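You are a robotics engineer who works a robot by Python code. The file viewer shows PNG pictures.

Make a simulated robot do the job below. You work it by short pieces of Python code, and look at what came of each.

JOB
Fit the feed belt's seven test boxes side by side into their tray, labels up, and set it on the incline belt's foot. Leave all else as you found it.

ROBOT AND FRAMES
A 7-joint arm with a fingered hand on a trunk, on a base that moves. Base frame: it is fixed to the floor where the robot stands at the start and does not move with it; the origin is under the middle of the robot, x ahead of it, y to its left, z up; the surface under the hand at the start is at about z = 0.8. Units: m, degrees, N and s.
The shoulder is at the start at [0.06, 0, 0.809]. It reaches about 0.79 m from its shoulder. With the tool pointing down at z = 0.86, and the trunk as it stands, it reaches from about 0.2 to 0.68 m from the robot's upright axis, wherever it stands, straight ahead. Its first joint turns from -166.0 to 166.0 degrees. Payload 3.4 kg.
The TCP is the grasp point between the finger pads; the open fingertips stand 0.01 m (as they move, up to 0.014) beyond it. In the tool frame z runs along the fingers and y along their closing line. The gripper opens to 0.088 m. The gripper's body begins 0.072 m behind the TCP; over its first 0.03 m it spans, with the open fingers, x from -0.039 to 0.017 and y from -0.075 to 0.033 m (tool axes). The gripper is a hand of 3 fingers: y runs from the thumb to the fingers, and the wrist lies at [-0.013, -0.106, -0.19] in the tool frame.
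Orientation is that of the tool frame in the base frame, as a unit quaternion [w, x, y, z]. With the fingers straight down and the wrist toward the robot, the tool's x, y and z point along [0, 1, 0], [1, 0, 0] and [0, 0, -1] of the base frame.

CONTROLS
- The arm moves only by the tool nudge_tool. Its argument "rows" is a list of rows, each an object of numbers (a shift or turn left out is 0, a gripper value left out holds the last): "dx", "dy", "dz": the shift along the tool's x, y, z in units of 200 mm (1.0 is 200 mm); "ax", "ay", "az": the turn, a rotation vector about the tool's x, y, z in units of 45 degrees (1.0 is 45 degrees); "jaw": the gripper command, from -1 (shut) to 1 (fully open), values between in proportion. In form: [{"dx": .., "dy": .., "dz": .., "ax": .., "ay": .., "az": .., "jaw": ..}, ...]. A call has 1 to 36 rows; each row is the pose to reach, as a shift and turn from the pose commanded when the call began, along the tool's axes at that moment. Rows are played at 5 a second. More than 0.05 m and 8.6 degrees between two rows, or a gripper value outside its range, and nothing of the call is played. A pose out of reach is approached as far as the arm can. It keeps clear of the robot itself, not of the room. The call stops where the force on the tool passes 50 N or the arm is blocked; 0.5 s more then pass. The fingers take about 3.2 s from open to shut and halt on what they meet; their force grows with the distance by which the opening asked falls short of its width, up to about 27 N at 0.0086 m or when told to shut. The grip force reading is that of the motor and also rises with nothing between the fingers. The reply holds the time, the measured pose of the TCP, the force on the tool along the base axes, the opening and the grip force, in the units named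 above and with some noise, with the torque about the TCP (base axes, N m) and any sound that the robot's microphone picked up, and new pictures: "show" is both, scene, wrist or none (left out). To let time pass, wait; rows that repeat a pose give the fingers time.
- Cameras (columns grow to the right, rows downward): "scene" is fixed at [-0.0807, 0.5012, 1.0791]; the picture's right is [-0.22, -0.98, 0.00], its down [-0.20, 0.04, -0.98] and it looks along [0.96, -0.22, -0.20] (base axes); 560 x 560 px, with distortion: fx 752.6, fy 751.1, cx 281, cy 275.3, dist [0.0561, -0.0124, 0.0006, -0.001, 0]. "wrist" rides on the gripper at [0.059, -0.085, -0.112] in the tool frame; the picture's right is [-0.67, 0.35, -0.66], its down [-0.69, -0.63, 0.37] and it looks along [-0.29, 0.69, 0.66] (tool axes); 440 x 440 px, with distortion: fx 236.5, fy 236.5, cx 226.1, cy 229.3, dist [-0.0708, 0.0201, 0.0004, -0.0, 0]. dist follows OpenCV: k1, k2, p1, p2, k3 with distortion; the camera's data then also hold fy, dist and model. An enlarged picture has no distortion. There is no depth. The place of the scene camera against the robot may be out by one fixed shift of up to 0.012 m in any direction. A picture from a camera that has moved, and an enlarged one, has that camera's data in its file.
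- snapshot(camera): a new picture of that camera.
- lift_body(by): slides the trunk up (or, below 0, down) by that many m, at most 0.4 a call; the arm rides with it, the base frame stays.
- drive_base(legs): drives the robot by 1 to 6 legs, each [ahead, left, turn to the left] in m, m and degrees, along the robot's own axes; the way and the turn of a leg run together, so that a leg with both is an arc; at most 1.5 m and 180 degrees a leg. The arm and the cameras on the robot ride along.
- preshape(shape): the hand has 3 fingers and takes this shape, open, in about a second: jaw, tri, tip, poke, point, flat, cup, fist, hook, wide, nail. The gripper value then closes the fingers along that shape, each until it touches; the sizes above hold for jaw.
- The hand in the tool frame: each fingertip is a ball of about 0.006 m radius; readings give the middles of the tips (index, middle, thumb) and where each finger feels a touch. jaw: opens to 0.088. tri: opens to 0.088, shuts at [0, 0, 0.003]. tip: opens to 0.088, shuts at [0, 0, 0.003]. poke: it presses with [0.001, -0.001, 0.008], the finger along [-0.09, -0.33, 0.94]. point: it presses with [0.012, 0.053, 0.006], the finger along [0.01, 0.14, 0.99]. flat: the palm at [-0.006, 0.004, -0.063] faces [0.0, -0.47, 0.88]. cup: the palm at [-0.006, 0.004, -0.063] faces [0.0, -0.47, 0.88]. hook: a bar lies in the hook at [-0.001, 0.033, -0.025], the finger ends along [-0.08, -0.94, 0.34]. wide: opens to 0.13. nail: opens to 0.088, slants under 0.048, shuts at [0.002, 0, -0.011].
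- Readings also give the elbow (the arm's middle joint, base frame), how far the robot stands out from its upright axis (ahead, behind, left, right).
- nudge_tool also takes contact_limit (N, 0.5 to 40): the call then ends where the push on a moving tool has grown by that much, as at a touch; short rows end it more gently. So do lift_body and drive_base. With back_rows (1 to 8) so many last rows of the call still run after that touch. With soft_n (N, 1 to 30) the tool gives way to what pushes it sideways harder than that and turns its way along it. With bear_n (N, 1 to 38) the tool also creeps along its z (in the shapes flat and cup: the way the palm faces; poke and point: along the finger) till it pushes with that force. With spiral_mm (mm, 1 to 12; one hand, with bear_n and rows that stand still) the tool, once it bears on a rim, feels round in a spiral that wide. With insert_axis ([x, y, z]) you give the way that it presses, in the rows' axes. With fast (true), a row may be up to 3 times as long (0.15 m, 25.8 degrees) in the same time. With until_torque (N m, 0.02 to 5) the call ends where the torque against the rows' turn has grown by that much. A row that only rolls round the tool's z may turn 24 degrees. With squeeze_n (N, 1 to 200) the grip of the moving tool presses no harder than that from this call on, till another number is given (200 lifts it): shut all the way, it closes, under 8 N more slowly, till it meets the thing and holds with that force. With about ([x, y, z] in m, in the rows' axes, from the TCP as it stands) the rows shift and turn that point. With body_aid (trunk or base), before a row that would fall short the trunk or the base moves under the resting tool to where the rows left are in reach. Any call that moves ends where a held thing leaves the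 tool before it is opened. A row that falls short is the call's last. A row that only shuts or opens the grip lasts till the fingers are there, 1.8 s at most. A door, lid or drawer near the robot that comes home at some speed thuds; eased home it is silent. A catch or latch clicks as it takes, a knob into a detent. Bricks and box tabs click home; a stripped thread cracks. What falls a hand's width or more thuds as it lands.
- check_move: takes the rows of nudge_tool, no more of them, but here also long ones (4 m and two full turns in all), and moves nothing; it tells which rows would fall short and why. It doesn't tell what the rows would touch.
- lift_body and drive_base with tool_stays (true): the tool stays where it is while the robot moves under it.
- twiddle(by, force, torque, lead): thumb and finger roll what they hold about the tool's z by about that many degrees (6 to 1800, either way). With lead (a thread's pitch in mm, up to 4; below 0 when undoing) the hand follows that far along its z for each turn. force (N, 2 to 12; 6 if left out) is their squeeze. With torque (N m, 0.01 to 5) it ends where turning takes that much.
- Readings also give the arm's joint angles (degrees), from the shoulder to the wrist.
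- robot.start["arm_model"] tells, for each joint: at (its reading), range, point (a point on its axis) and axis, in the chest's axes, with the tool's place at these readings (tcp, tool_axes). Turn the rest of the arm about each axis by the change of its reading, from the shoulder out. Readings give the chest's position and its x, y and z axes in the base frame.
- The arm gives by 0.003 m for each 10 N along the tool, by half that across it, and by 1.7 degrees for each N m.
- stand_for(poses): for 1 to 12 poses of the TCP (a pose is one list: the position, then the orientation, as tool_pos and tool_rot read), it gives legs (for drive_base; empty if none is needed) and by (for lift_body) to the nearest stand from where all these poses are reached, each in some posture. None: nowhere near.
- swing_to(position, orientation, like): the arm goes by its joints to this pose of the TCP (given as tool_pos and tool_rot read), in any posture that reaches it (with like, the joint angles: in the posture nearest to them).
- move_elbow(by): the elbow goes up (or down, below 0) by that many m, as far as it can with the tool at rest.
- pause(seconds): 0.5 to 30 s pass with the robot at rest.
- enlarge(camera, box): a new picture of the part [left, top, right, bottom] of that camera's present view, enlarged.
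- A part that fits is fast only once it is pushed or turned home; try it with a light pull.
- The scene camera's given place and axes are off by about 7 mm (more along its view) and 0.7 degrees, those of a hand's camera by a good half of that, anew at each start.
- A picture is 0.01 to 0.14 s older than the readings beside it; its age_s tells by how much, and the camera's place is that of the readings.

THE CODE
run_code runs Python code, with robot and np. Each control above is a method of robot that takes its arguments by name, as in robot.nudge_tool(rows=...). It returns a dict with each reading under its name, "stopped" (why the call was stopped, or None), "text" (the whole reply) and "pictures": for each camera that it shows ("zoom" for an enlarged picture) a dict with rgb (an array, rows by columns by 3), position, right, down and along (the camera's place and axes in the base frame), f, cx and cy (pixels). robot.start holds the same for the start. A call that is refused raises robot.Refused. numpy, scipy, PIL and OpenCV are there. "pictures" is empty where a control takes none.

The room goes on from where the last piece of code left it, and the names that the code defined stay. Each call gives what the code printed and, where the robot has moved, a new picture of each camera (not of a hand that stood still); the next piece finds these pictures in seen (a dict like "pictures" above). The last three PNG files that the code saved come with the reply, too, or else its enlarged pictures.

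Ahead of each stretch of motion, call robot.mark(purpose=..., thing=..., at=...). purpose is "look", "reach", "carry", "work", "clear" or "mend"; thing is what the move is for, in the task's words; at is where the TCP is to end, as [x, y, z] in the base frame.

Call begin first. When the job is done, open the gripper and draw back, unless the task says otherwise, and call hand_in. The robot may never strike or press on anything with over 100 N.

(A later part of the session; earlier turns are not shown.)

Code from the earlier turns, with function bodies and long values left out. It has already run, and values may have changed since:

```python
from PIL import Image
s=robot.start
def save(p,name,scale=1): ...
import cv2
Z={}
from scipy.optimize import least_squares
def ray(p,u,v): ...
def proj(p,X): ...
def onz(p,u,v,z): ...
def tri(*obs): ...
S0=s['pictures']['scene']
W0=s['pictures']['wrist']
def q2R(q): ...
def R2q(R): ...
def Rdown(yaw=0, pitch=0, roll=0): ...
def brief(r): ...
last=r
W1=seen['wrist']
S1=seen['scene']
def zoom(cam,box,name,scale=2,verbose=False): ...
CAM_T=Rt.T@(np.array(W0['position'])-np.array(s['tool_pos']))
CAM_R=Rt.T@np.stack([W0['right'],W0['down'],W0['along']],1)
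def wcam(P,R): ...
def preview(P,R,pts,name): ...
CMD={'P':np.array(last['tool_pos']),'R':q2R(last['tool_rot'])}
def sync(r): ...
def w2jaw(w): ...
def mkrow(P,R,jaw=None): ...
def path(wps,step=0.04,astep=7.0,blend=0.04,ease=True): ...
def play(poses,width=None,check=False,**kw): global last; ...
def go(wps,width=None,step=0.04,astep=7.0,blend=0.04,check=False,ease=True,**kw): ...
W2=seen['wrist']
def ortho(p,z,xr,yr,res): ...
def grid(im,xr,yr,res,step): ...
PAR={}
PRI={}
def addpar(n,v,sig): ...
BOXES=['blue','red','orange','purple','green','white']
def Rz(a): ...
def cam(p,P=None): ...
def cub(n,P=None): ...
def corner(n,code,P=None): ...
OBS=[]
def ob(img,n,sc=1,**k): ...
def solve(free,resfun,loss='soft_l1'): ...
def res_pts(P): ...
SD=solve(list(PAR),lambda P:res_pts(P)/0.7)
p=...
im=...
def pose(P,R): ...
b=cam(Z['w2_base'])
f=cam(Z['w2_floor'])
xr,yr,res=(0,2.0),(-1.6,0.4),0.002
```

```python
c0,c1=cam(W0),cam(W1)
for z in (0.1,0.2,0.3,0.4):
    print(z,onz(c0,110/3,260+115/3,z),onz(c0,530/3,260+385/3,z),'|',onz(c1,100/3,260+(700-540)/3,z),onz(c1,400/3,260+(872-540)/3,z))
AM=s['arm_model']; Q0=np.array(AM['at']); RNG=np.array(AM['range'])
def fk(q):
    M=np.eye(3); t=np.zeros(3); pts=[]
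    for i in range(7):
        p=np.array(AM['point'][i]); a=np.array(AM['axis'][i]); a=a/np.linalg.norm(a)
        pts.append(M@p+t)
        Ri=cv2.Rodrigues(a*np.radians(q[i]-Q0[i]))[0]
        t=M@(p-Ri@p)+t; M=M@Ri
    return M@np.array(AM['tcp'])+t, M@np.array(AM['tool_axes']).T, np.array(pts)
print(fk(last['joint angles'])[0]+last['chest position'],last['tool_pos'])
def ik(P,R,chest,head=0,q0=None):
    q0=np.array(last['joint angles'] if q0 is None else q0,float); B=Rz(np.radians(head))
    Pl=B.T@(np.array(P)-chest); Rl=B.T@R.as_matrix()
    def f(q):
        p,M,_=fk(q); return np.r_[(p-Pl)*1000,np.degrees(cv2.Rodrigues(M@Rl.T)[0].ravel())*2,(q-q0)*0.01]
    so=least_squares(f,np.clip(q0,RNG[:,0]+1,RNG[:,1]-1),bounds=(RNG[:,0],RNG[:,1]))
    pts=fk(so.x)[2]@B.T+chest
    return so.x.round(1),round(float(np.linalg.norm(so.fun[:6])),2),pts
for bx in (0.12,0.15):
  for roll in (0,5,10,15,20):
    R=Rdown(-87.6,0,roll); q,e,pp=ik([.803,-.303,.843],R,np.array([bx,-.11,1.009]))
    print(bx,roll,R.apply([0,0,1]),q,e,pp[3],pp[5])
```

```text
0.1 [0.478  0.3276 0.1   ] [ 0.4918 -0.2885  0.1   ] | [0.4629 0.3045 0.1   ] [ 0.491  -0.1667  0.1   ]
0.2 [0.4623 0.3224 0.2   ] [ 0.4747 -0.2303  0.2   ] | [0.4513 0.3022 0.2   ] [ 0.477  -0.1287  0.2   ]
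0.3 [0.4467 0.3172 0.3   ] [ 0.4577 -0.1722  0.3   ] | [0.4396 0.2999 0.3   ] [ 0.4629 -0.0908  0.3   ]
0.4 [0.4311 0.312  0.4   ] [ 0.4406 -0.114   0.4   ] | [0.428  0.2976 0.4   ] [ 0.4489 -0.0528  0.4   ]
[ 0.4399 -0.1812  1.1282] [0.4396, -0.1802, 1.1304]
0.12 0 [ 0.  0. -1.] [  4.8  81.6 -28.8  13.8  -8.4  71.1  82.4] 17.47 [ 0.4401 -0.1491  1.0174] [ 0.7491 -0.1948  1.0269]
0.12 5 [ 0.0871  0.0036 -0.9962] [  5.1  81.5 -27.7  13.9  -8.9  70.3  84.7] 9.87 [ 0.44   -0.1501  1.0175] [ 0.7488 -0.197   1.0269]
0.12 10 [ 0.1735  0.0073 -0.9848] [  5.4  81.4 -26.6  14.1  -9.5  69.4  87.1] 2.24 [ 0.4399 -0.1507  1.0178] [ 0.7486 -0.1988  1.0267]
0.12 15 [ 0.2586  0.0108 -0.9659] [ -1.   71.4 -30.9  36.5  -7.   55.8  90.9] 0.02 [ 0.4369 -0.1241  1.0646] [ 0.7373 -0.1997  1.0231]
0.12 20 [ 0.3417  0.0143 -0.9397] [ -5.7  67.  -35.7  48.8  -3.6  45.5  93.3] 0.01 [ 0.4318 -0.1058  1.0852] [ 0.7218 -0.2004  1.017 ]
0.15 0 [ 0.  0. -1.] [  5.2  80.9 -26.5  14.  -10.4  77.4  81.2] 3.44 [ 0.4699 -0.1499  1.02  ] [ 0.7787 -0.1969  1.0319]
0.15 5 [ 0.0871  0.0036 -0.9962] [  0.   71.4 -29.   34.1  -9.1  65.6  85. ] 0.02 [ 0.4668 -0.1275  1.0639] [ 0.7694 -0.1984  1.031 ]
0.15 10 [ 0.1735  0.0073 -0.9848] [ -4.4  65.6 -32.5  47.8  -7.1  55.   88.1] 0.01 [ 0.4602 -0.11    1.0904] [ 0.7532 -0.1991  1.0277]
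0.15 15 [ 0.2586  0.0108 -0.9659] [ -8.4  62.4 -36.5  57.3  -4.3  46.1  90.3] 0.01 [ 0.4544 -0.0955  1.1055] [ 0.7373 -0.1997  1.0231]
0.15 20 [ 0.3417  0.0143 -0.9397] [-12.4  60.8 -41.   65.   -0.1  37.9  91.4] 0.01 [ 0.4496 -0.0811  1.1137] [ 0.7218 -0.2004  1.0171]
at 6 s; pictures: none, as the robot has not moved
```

```python
def big(p,sc=2): return cv2.resize(np.asarray(p['rgb']).astype('uint8'),None,fx=sc,fy=sc,interpolation=cv2.INTER_CUBIC)
def px(uv,sc): return tuple(int(round(((v+.5)*sc-.5)*16)) for v in uv)
def toolof(p):
    "tool pose implied by nominal camera data (+group correction)"
    C=np.stack([p['right'],p['down'],p['along']],1); M=C@CAM_R.T; t=np.array(p['position'])-M@CAM_T
    if p.get('grp') in PAR:
        d=PAR[p['grp']]; t=t+d[:3]; M=cv2.Rodrigues(d[3:])[0]@M
    return t,M
def drawtips(p,im,tips,sc=2):
    t,M=toolof(p); c=cam(p)
    for f in tips:
        X=t+M@np.array(f); d=X-c['position']; d/=np.linalg.norm(d); a=np.cross(d,[0,0,1.]); a/=np.linalg.norm(a); b=np.cross(d,a)
        for th in np.linspace(0,2*np.pi,40): cv2.circle(im,px(proj(c,X+.006*(a*np.cos(th)+b*np.sin(th)))[0],sc),16,(255,0,0),-1,cv2.LINE_AA,4)
        cv2.circle(im,px(proj(c,X)[0],sc),32,(255,0,0),-1,cv2.LINE_AA,4)
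    return im
for n,bx in (('w2_tipsA',[205,185,279,259]),('w2_tipsB',[140,315,214,389])):
    p=zoom('wrist',bx,n); p['grp']='w2'
    Image.fromarray(drawtips(p,big(p),last['fingertips'])).save(n+'.png')
p=Z['s_foot']; im=big(p); c=cam(p); t,M=toolof(W0)
for f in s['fingertips']:
    X=t+M@np.array(f); uv=proj(c,X)[0]; cv2.circle(im,px(uv,2),int(.006*c['f']/((X-c['position'])@c['along'])*2*16),(255,0,0),1,cv2.LINE_AA,4)
Image.fromarray(im).save('s_tips.png')
```

```text
at 6 s; pictures: w2_tipsA.png, w2_tipsB.png, s_tips.png
```

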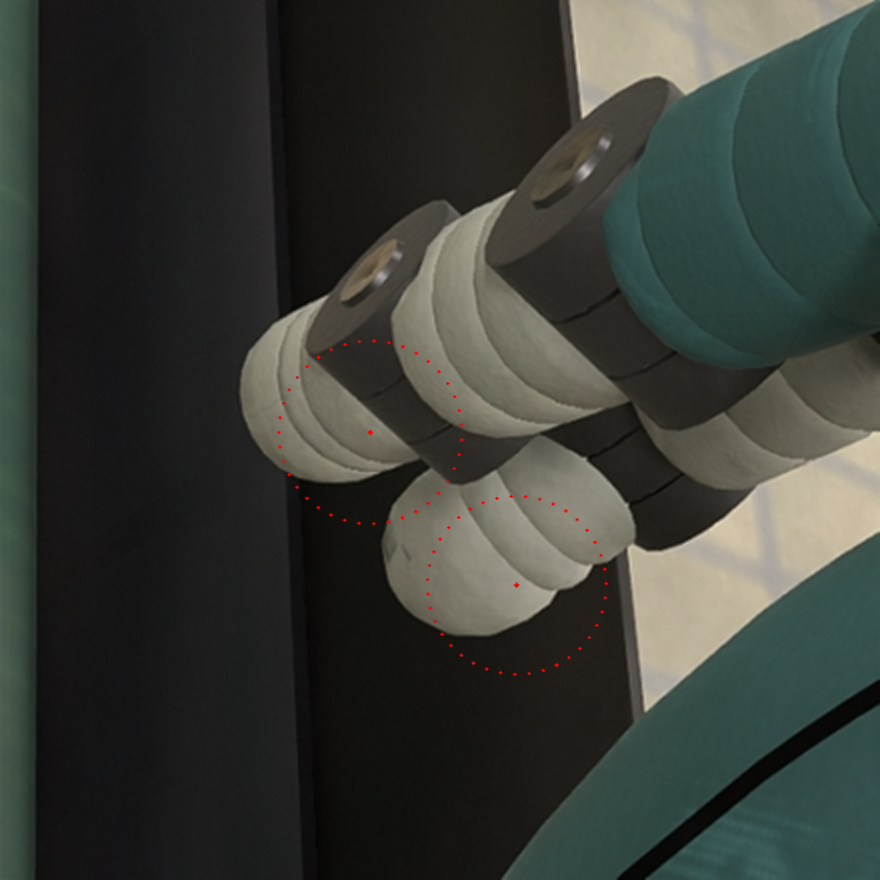

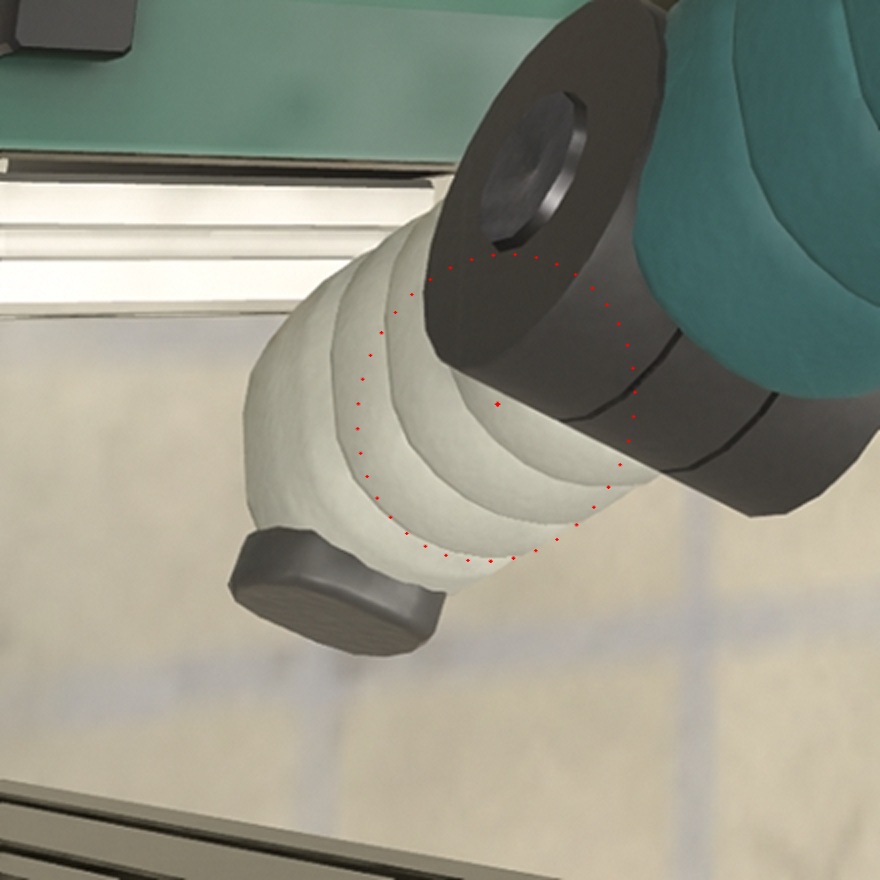

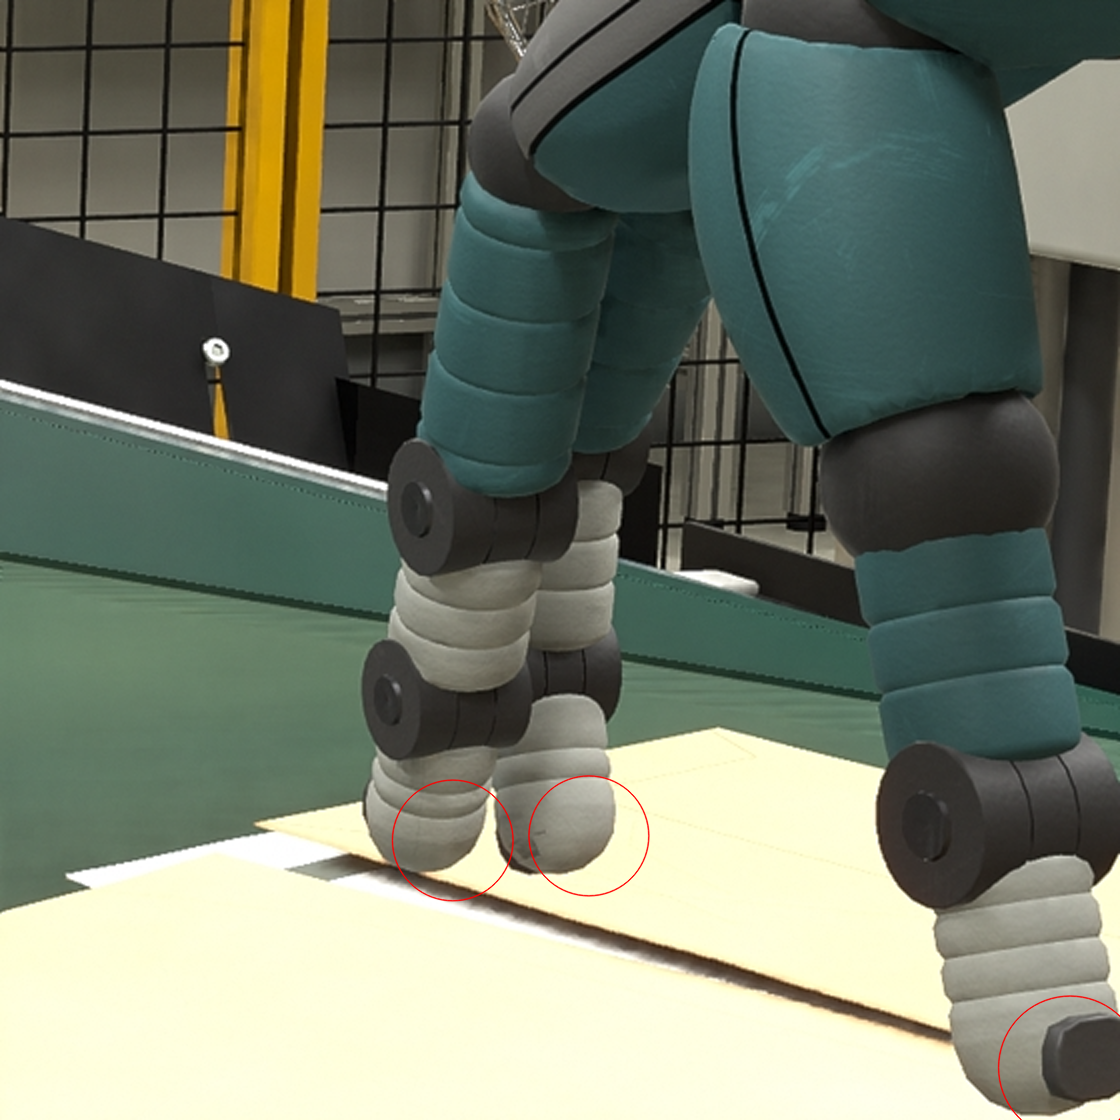

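```python
FT0=[np.array(f) for f in s['fingertips']]
TIPS=[('w2_tipsA','w2_tipsA',FT0[0],(330,392),1.5),('w2_tipsA','w2_tipsA',FT0[1],(469,549),1.5),('w2_tipsB','w2_tipsB',FT0[2],(395,440),6),
      ('s_foot','w_tray',FT0[0],(425,811),2),('s_foot','w_tray',FT0[1],(555,813),2),('s_foot','w_tray',FT0[2],(1028,1040),4)]
def toolof(p,P=None):
    P=P or PAR
    C=np.stack([p['right'],p['down'],p['along']],1); M=C@CAM_R.T; t=np.array(p['position'])-M@CAM_T
    if p.get('grp') in P:
        d=P[p['grp']]; t=t+d[:3]; M=cv2.Rodrigues(d[3:])[0]@M
    return t,M
def res_tips(P):
    o=[]
    for img,timg,f,uv,sg in TIPS:
        t,M=toolof(Z[timg],P); o.append((proj(cam(Z[img],P),t+M@f)[0]-((np.array(uv)+.5)/2-.5))/sg)
    return np.concatenate(o)
SD=solve(list(PAR),lambda P:np.r_[res_pts(P)/0.7,res_tips(P)/8])
SD=solve(list(PAR),lambda P:np.r_[res_pts(P)/0.7,res_tips(P)])
print('rms',res_pts(PAR).std(),res_tips(PAR))
for n in PAR: print(n,PAR[n],SD[n])
```

```text
rms 0.7741845010936921 [-0.6762 -0.2037  3.9259  0.2094  1.0755 -0.7223 -0.7794  1.2973  0.9315 -0.353   2.0799 -0.0077]
wrist [ 0.0028  0.0023  0.0075 -0.0044 -0.0017  0.0018] [0.0003 0.0004 0.0007 0.0018 0.0016 0.0016]
scene [-0.0003 -0.0025  0.0064  0.0069  0.0021  0.0029] [0.0015 0.0007 0.0016 0.0009 0.002  0.0008]
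zb [0.8018] [0.0009]
w0 [ 0.     -0.     -0.0002 -0.0006  0.0009 -0.0006] [0.0004 0.0004 0.0004 0.0013 0.0014 0.0012]
w1 [-0.0002  0.      0.      0.0007  0.0006  0.0008] [0.0004 0.0004 0.0004 0.0013 0.0014 0.0012]
w2 [ 0.0001  0.      0.0001 -0.0003 -0.0012 -0.001 ] [0.0005 0.0005 0.0005 0.0016 0.0016 0.0013]
blue [0.561  0.3161 0.0313 0.0917 0.0549 0.0649] [0.001  0.0006 0.0024 0.0004 0.0002 0.0002]
red [0.7205 0.3207 0.0281 0.0825 0.0521 0.0527] [0.0013 0.0007 0.003  0.0005 0.0002 0.0002]
orange [0.7224 0.2509 0.0266 0.0615 0.0421 0.0487] [0.0013 0.0007 0.0042 0.0005 0.0002 0.0003]
purple [ 0.5365 -0.1005 -0.0016  0.042   0.075   0.0567] [0.0008 0.0008 0.0027 0.0002 0.0002 0.0003]
green [ 0.5364 -0.3192  0.0214  0.0369  0.1016  0.0453] [0.001  0.0011 0.0025 0.0002 0.0004 0.0003]
white [ 0.8048 -0.312   0.0366  0.1183  0.0471  0.041 ] [0.0016 0.0014 0.0029 0.0006 0.0003 0.0003]
tray [0.6853 0.4892 0.0282] [0.0015 0.001  0.002 ]
traydim [0.2243 0.1573 0.0375 0.0037 0.0045] [0.0009 0.0005 0.0002 0.0004 0.0003]
d1 [-0.012   0.0473  0.0224  0.0539  0.0323] [0.0004 0.0002 0.0004 0.0003 0.0003]
d2 [ 0.0225 -0.0524  0.0193  0.0439  0.0325] [0.0006 0.0002 0.0007 0.0003 0.0003]
lug [0.0403 0.0274 0.015  0.0359] [0.0003 0.0002 0.0003 0.0002]
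at 6 s; pictures: none, as the robot has not moved
```

```python
robot.mark(purpose='reach',thing='white test box',at=[.805,-.312,.84])
r=robot.drive_base(legs=[[0.15,-0.10,0]]); last=r; sync(r); print(r['text'])
print({k:v for k,v in r['pictures']['scene'].items() if k!='rgb'})
```

```text
clock: 7.7
tool_pos: [0.5897, -0.281, 1.1301]
tool_rot: [-0.002, 0.857, 0.515, 0.002]
ft_force: [0.4, 0.1, 0.3]
torque: [0.0, -0.02, -0.03]
grip_width: 0.0876
grasp_force: 0.0
shape: jaw
fingertips: [[0.0057, 0.0491, 0.0023], [-0.0094, 0.0497, 0.0027], [-0.0005, -0.0501, 0.0015]]
joint angles: [11.5, -6.3, -14.0, 93.7, -3.1, 55.7, 3.0]
elbow: [0.2126, -0.1102, 1.2698]
trunk travel left (down, up): [-0.482, 0.108]
robot x, y, heading: [0.1495, -0.0994, -0.0]
stands out: [0.495, 0.262, 0.277, 0.262]
chest position: [0.1486, -0.1016, 1.0091]
chest axes: [[1.0, -0.0012, 0.001], [0.0012, 1.0, -0.0006], [-0.001, 0.0006, 1.0]]
{'position': array([-0.0807,  0.5012,  1.0791]), 'right': array([-0.2198, -0.9756,  0.    ]), 'down': array([-0.1982,  0.0446, -0.9791]), 'along': array([ 0.9552, -0.2152, -0.2032]), 'f': 752.6, 'cx': 281.0, 'cy': 275.3, 'fy': 751.1, 'dist': array([ 0.0561, -0.0124,  0.0006, -0.001 ,  0.    ]), 'model': 'radial', 'age_s': 0.096}
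at 8 s; pictures: scene, wrist
```

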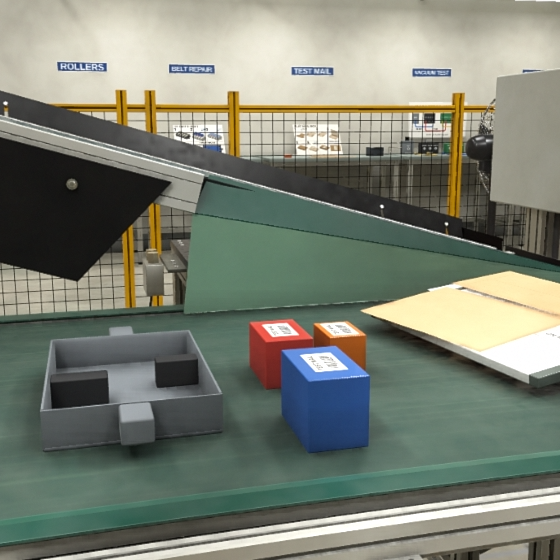

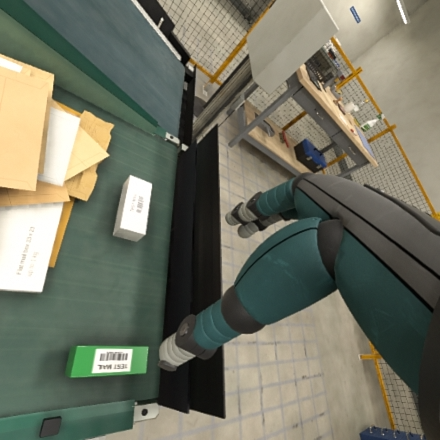

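```python
GN=[2]
def newgrp():
    GN[0]+=1; g='w%d'%GN[0]; addpar(g,np.zeros(6),[.0006]*3+[.002]*3); return g
def shot(g,name,box,show=False):
    r=robot.enlarge(camera='wrist',box=[int(round(b)) for b in box]); p=r['pictures']['zoom']; p['cam']='wrist'; p['grp']=g
    Z[g+'_'+name]=p
    if show: save(p,g+'_'+name+'.png',2)
    return g+'_'+name
SG=np.array([[a,b,c] for a in(-1,1) for b in(-1,1) for c in(-1,1)])
def corners(n,P=None):
    c,R,h=cub(n,P); return c+(SG*h)@R.T
def boxfor(names,margin=8,minsz=74):
    c=wcam(last['tool_pos'],q2R(last['tool_rot'])); c['cam']='wrist'; c=cam(c)
    uv=np.clip(proj(c,np.vstack([corners(n) for n in names])),0,440); lo,hi=uv.min(0)-margin,uv.max(0)+margin
    sz=min(max((hi-lo).max(),minsz),440); lo=np.clip((lo+hi)/2-sz/2,0,440-sz); return [lo[0],lo[1],lo[0]+sz,lo[1]+sz]
TRAYP=['wN','wF','wL','wR','d1','d2','lugN','lugF']
def hidden(o,X,solids,P=None):
    hid=np.zeros(len(X),bool)
    for n in solids:
        c,R,h=cub(n,P); h=h-0.0003; a=(o-c)@R; d=(X-o)@R; d[np.abs(d)<1e-12]=1e-12
        t1=(-h-a)/d; t2=(h-a)/d; tn=np.minimum(t1,t2).max(1); tf=np.maximum(t1,t2).min(1)
        hid|=(tn<tf)&(tn<0.999)&(tf>0)
    return hid
EDG=[(i,j) for i in range(8) for j in range(i) if np.abs(SG[i]-SG[j]).sum()==2]
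def overlay(img,names,solids=None,sc=2,savepng=True):
    p=Z[img]; c=cam(p); im=big(p,sc); solids=solids if solids is not None else [n for n in names if n not in('outer','inner')]+TRAYP
    for n in names:
        C=corners(n)
        for i,j in EDG:
            X=C[i]+np.linspace(0,1,25)[:,None]*(C[j]-C[i]); X=X[~hidden(c['position'],X,solids)]
            X=X[(X-c['position'])@c['along']>0.02]
            if len(X):
                for uv in proj(c,X):
                    if np.abs(uv).max()<2000: cv2.circle(im,px(uv,sc),14,(255,255,0),-1,cv2.LINE_AA,4)
    if savepng: Image.fromarray(im).save(img+'_ov.png')
    return im
from scipy.ndimage import map_coordinates, gaussian_filter
EOBS={}; MASK={}
def findedges(img,n,solids,rng=5,thr=5,skip=()):
    p=Z[img]; c=cam(p); I=gaussian_filter(np.asarray(p['rgb']).astype(float),(0.7,0.7,0)); C=corners(n); out=[]; Hh=I.shape[0]
    for i,j in EDG:
        if (i,j) in skip: continue
        if min((C[[i,j]]-c['position'])@c['along'])<0.02: continue
        a,b=proj(c,C[[i,j]]); ln=np.linalg.norm(b-a)
        if ln<15: continue
        t=(b-a)/ln; nn=np.array([-t[1],t[0]])
        X=C[i]+np.linspace(.1,.9,int(np.clip(ln/8,4,24)))[:,None]*(C[j]-C[i]); X=X[~hidden(c['position'],X,solids)]
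        if not len(X): continue
        got=[]
        for uv in proj(c,X):
            if uv.min()<rng+3 or uv.max()>Hh-rng-4: continue
            if img in MASK and MASK[img][int(uv[1]),int(uv[0])]: continue
            ds=np.arange(-rng-1,rng+1.01,0.5); G=uv+ds[:,None,None]*nn+np.arange(-3,4)[None,:,None]*t
            pr=np.stack([map_coordinates(I[...,k],[G[...,1],G[...,0]],order=1,mode='nearest').mean(1) for k in range(3)],1)
            g=np.linalg.norm(pr[2:]-pr[:-2],axis=1); k=g.argmax()
            if g[k]<thr or k in(0,len(g)-1): continue
            off=ds[k+1]+0.25*(g[k-1]-g[k+1])/(g[k-1]-2*g[k]+g[k+1]-1e-9)
            got.append(uv+off*nn)
        if len(got)>=3: out.append((i,j,np.array(got)))
    EOBS[(img,n)]=out
def res_edges(P,keys=None,sig=0.5):
    keys=list(EOBS) if keys is None else keys
    cs={i:cam(Z[i],P) for i in set(k[0] for k in keys)}; Cs={n:corners(n,P) for n in set(k[1] for k in keys)}; o=[np.zeros(0)]
    for k in keys:
        uv=proj(cs[k[0]],Cs[k[1]])
        for i,j,pts in EOBS[k]:
            t=uv[j]-uv[i]; t=t/np.hypot(*t); o.append(((pts-uv[i])@np.array([-t[1],t[0]]))/sig/max(1,np.sqrt(len(pts)/4)))
    return np.concatenate(o)
g=newgrp(); W3=seen['wrist']; W3['cam']='wrist'; W3['grp']=g
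shot(g,'white',boxfor(['white'])); shot(g,'green',boxfor(['green'])); shot(g,'foot',[80,0,280,200],True); shot(g,'cab',[200,0,400,200])
overlay(g+'_white',['white']); overlay(g+'_green',['green']);
```

```text
at 8 s; pictures: w3_foot.png, w3_white_ov.png, w3_green_ov.png
```

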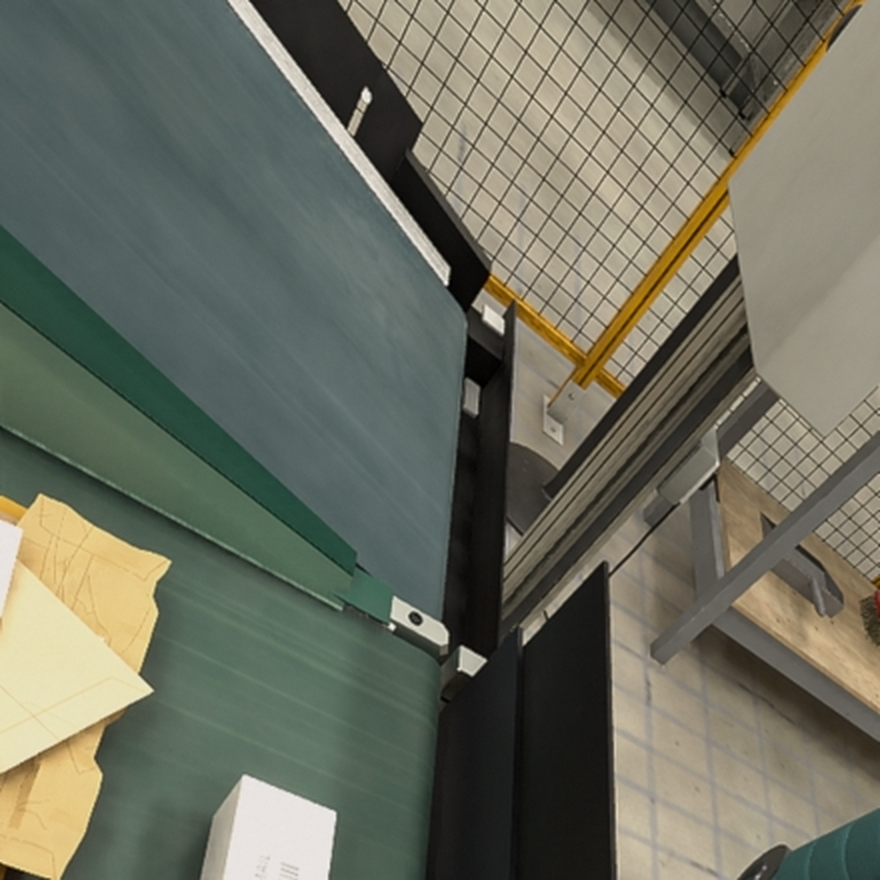

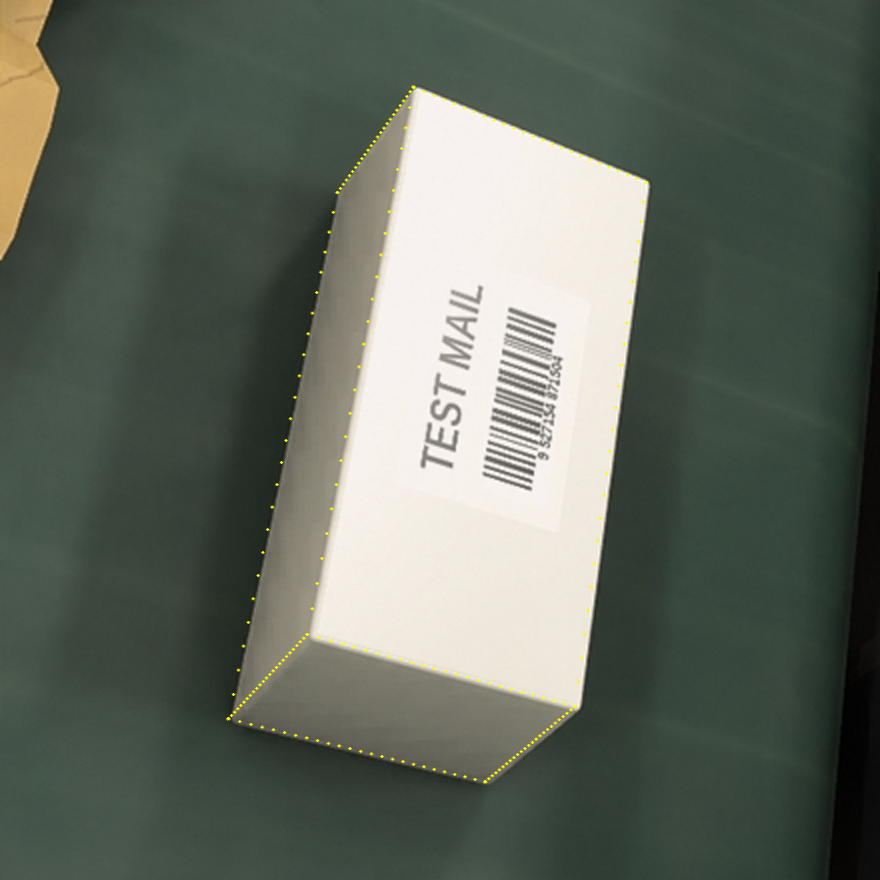

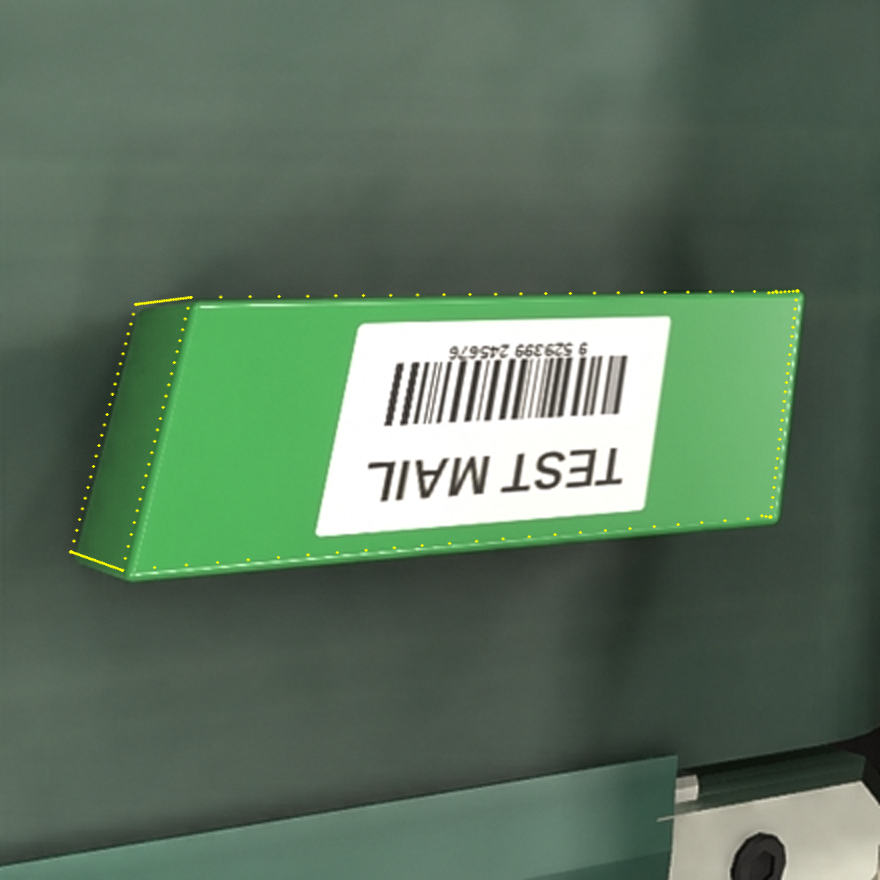

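```python
import time
SOL=BOXES+TRAYP
VIS={'s_boxes':['blue','red','orange'],'w_boxes':['blue','red','orange'],'w1_boxes':['blue','red','orange'],'w2_purple':['purple'],'w1_right':['purple','green'],'w_right':['purple'],'w_green':['green'],'w2_green':['green'],'w2_white':['white'],'w3_white':['white'],'w3_green':['green']}
t0=time.time()
for it,rg in enumerate((6,3)):
    for img,ns in VIS.items():
        for n in ns: findedges(img,n,SOL,rg)
    SD=solve(list(PAR),lambda P:np.r_[res_pts(P)/1.0,res_tips(P)/1.5,res_edges(P,sig=(2,0.5)[it])])
print(time.time()-t0,res_edges(PAR).std(),res_tips(PAR))
for n in PAR: print(n,PAR[n],SD[n])
x,y,a,L,W,H=PAR['white']; top=PAR['zb'][0]+H
Rg=Rdown(np.degrees(a)-90,0,7)
go([([x-.03,y,top+.11],Rg),([x,y,top+.04],Rg),([x,y,top-.004],Rg)],check=True)
```

```text
13.774406433105469 0.8497693314157471 [-0.6841 -0.2019  3.9153  0.053   1.6397 -0.8791 -1.0665  1.832   0.5177  0.1516  1.4664  0.3105]
wrist [ 0.0025  0.0024  0.0073 -0.0036 -0.0002  0.0039] [0.0003 0.0003 0.0008 0.0014 0.0013 0.0013]
scene [-0.     -0.0037  0.0041  0.0051  0.0006  0.0032] [0.0011 0.0007 0.0012 0.0006 0.0014 0.0007]
zb [0.801] [0.0008]
w0 [ 0.0004 -0.     -0.0004 -0.0006  0.0016  0.0005] [0.0004 0.0004 0.0004 0.0011 0.0012 0.001 ]
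w1 [-0.0004 -0.0002  0.0002  0.0012  0.0004  0.0016] [0.0004 0.0004 0.0004 0.0011 0.0013 0.001 ]
w2 [-0.0004  0.0001  0.0006 -0.0007 -0.0008 -0.0012] [0.0004 0.0004 0.0004 0.0012 0.0012 0.001 ]
blue [0.5623 0.3166 0.0321 0.0927 0.0555 0.0651] [0.0009 0.0006 0.0016 0.0002 0.0001 0.0001]
red [0.7225 0.3214 0.0322 0.0843 0.0529 0.0526] [0.0011 0.0007 0.0019 0.0003 0.0001 0.0001]
orange [0.7247 0.2512 0.0227 0.0626 0.0426 0.0485] [0.0011 0.0007 0.0024 0.0003 0.0001 0.0001]
purple [ 0.537  -0.1004 -0.0048  0.0424  0.0752  0.057 ] [0.0007 0.0006 0.0021 0.0001 0.0001 0.0002]
green [ 0.5368 -0.3201  0.0224  0.0374  0.1024  0.0449] [0.0007 0.0008 0.0015 0.0001 0.0002 0.0001]
white [ 0.8067 -0.3136  0.0353  0.1197  0.0475  0.0409] [0.001  0.001  0.0017 0.0003 0.0001 0.0001]
tray [0.6877 0.4906 0.0293] [0.0013 0.0008 0.0017]
traydim [0.2262 0.1583 0.0372 0.0034 0.0039] [0.0008 0.0004 0.0003 0.0005 0.0003]
d1 [-0.0116  0.0476  0.0226  0.0542  0.0318] [0.0005 0.0002 0.0005 0.0003 0.0004]
d2 [ 0.0227 -0.0527  0.0193  0.0441  0.032 ] [0.0007 0.0003 0.0009 0.0004 0.0004]
lug [0.0403 0.0276 0.0147 0.0357] [0.0004 0.0003 0.0003 0.0003]
w3 [ 0.0006  0.0001 -0.0006 -0.0003 -0.0008 -0.0018] [0.0005 0.0005 0.0004 0.0014 0.0014 0.0011]
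every row is in reach
fingertips at the last pose, as now bent (base frame): [[0.814, -0.364, 0.835], [0.8, -0.365, 0.833], [0.805, -0.265, 0.836]]
at 8 s; pictures: scene, wrist
```

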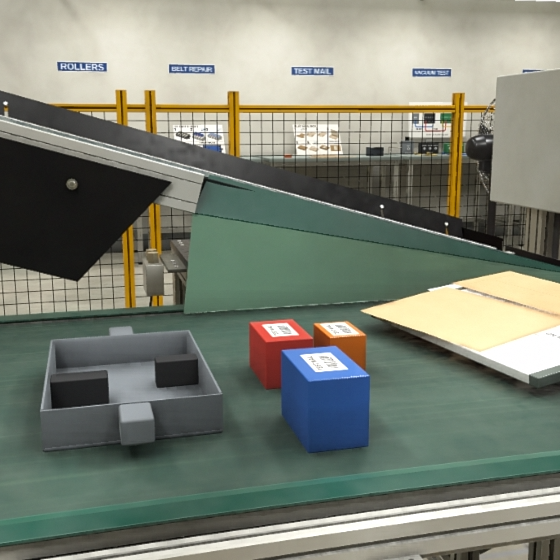

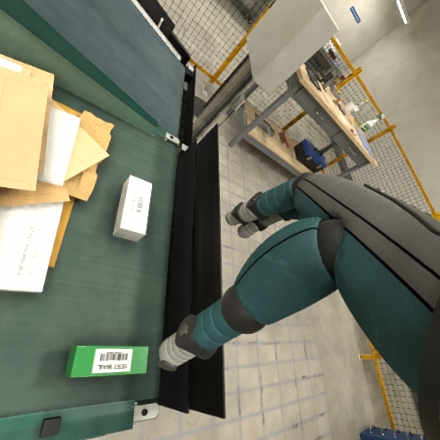

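```python
robot.mark(purpose='reach',thing='white test box',at=[x,y,top-.004])
r=go([([x-.03,y,top+.11],Rg),([x,y,top+.035],Rg)],width=0.066); brief(r); print(r['fingertips'])
g=newgrp(); im=shot(g,'white',boxfor(['white'])); 
Image.fromarray(drawtips(Z[im],overlay(im,['white'],savepng=False),r['fingertips'])).save('ov.png')
```

```text
stopped None; clock 11.7; tool_pos [0.8058, -0.315, 0.8767]; tool_rot [-0.001, 0.998, 0.017, 0.058]; ft_force [0.2, 1.0, 0.2]; torque [-0.01, 0.01, -0.01]; grip_width 0.0659; grasp_force 0.1; joint angles [7.0, 70.3, -15.8, 27.2, -21.0, 69.6, 84.7]; elbow [0.4636, -0.1425, 1.0683]; robot x, y, heading [0.1494, -0.0993, -0.0]; chest position [0.1497, -0.1007, 1.0088]; stands out [0.715, 0.262, 0.277, 0.274]; 
[[0.0052, 0.0383, 0.0042], [-0.0085, 0.0379, 0.0036], [0.0, -0.0398, 0.0019]]
at 12 s; pictures: scene, wrist, ov.png
```

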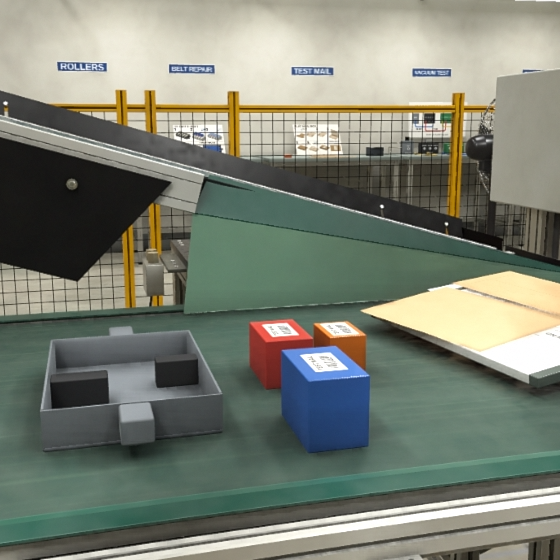

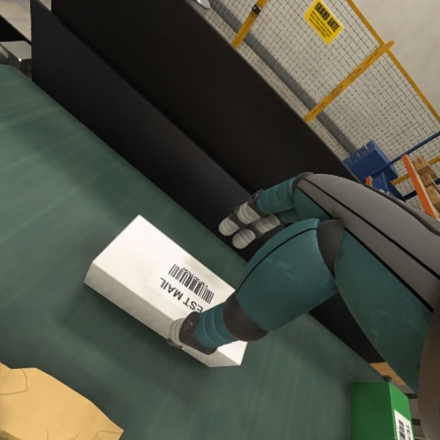

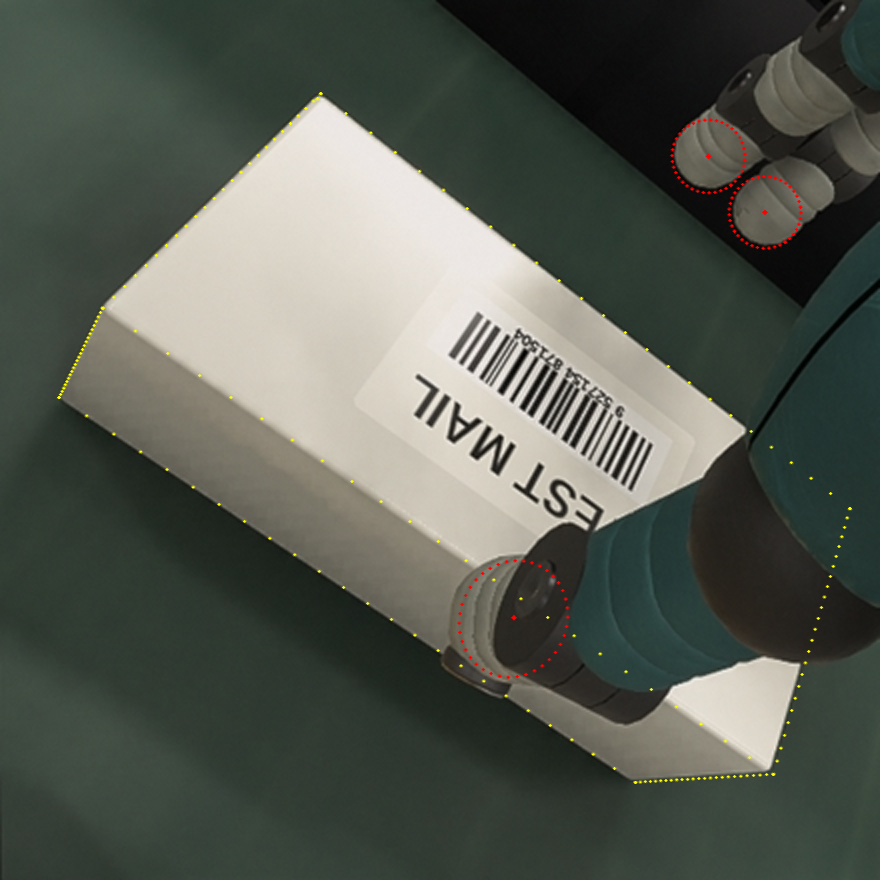

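```python
def addview(img,names,rgs=(8,3),free=None,solids=None):
    g=Z[img]['grp']
    for it,rg in enumerate(rgs):
        for n in names: findedges(img,n,solids or SOL,rg)
        keys=[(img,n) for n in names]
        solve(free or [g],lambda P:res_edges(P,keys,sig=max(0.5,rg/4)))
addview(im,['white'])
robot.mark(purpose='reach',thing='white test box',at=[x,y,top-.0025])
Pg=np.array([x,y+.0005,top-.0025])
ps=path([(Pg,Rg)],step=0.025)
rows=[mkrow(P,R) for P,R in ps]+[mkrow(Pg,Rg,-1)]*3
r=robot.nudge_tool(rows=rows,squeeze_n=12); last=r; CMD['P']=Pg; print(r['text'])
```

```text
clock: 15.0
tool_pos: [0.8067, -0.3153, 0.8389]
tool_rot: [-0.001, 0.998, 0.017, 0.058]
ft_force: [-0.2, 0.5, 0.3]
mean force: [-0.51, -0.13, 0.06]
torque: [-0.02, 0.03, -0.01]
grip_width: 0.0415
grasp_force: 12.3
shape: jaw
fingertips: [[0.0058, 0.0259, 0.0036], [-0.0079, 0.0253, 0.0033], [0.0003, -0.0286, 0.002]]
touch: [[0.005, 0.0217, 0.0029], [-0.0092, 0.0226, 0.0034], [0.001, -0.0255, 0.0018]]
joint angles: [6.1, 71.6, -16.5, 31.9, -21.3, 64.5, 87.9]
elbow: [0.4638, -0.1386, 1.0573]
joints allow a turn about the tool's z of: [0.0, -120.0]
trunk travel left (down, up): [-0.482, 0.108]
robot x, y, heading: [0.1494, -0.0993, -0.0]
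stands out: [0.714, 0.262, 0.277, 0.268]
chest position: [0.1498, -0.1007, 1.0088]
chest axes: [[1.0, -0.0012, -0.0003], [0.0012, 1.0, -0.0003], [0.0003, 0.0003, 1.0]]
at 15 s; pictures: scene, wrist
```

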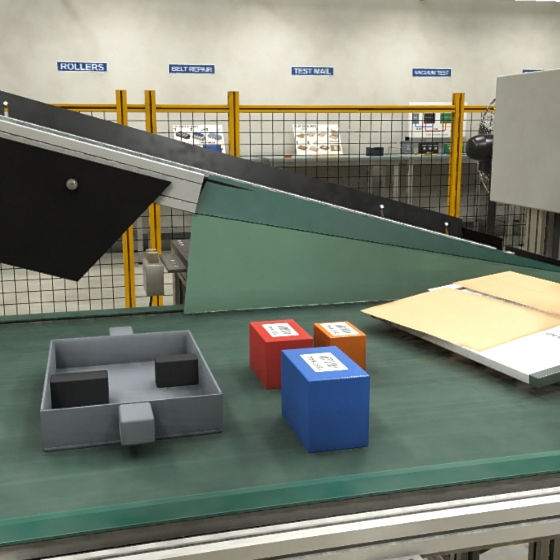

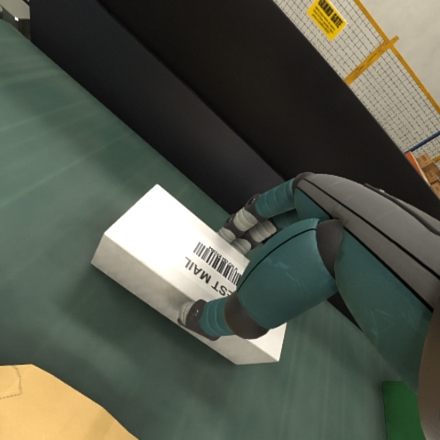

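```python
F0=np.array(last['mean force'])
wps=[([.803,-.313,.89],Rg),([.74,-.27,.98],Rdown(-60,0,7)),([.66,-.08,1.01],Rdown(10,0,7)),([.62,.11,1.01],Rdown(92,0,7))]
ps=path(wps,astep=7.5,blend=0.08); print(len(ps))
r=play(ps,check=True)
if 'every row is in reach' in r['text']:
    robot.mark(purpose='carry',thing='white test box',at=[.64,.437,.85])
    r=play(ps); print(r['text'])
```

```text
28
every row is in reach
fingertips at the last pose, as now bent (base frame): [[0.614, 0.134, 1.007], [0.628, 0.135, 1.005], [0.621, 0.08, 1.007]]
clock: 21.1
tool_pos: [0.6195, 0.1086, 1.009]
tool_rot: [-0.061, -0.017, 0.998, -0.002]
ft_force: [-0.2, 0.7, -1.2]
torque: [0.01, 0.01, 0.01]
grip_width: 0.0409
grasp_force: 11.9
shape: jaw
fingertips: [[0.0039, 0.0252, 0.004], [-0.0079, 0.0253, 0.0033], [-0.0019, -0.0297, 0.0025]]
touch: [[0.0044, 0.0223, 0.003], [-0.0083, 0.022, 0.0029], [-0.0004, -0.0262, 0.0018]]
joint angles: [5.5, 29.5, 27.3, 74.2, 24.9, 75.5, -77.0]
elbow: [0.3659, -0.1008, 1.2214]
joints allow a turn about the tool's z of: [180.0, -40.0]
trunk travel left (down, up): [-0.482, 0.108]
robot x, y, heading: [0.1494, -0.0993, -0.0]
stands out: [0.553, 0.262, 0.277, 0.262]
chest position: [0.1494, -0.1002, 1.0088]
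chest axes: [[1.0, -0.0013, 0.0001], [0.0013, 1.0, -0.0008], [-0.0001, 0.0008, 1.0]]
at 21 s; pictures: scene, wrist
```

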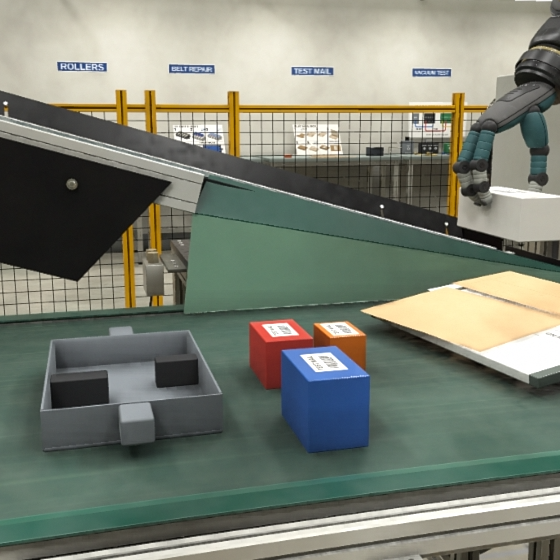

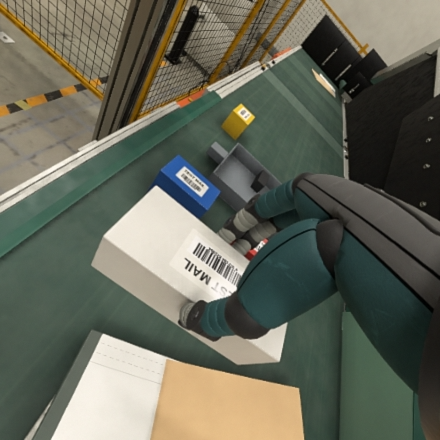

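```python
g=newgrp(); W5=seen['wrist']; W5['cam']='wrist'; W5['grp']=g; print(g)
shot(g,'yellow',[201,85,275,159],True); shot(g,'left',[0,0,240,240],True); shot(g,'far',[250,10,400,160],True); shot(g,'tray',[140,110,290,260]); shot(g,'held',[80,160,300,380])
```

```text
w5
at 21 s; pictures: w5_yellow.png, w5_left.png, w5_far.png
```

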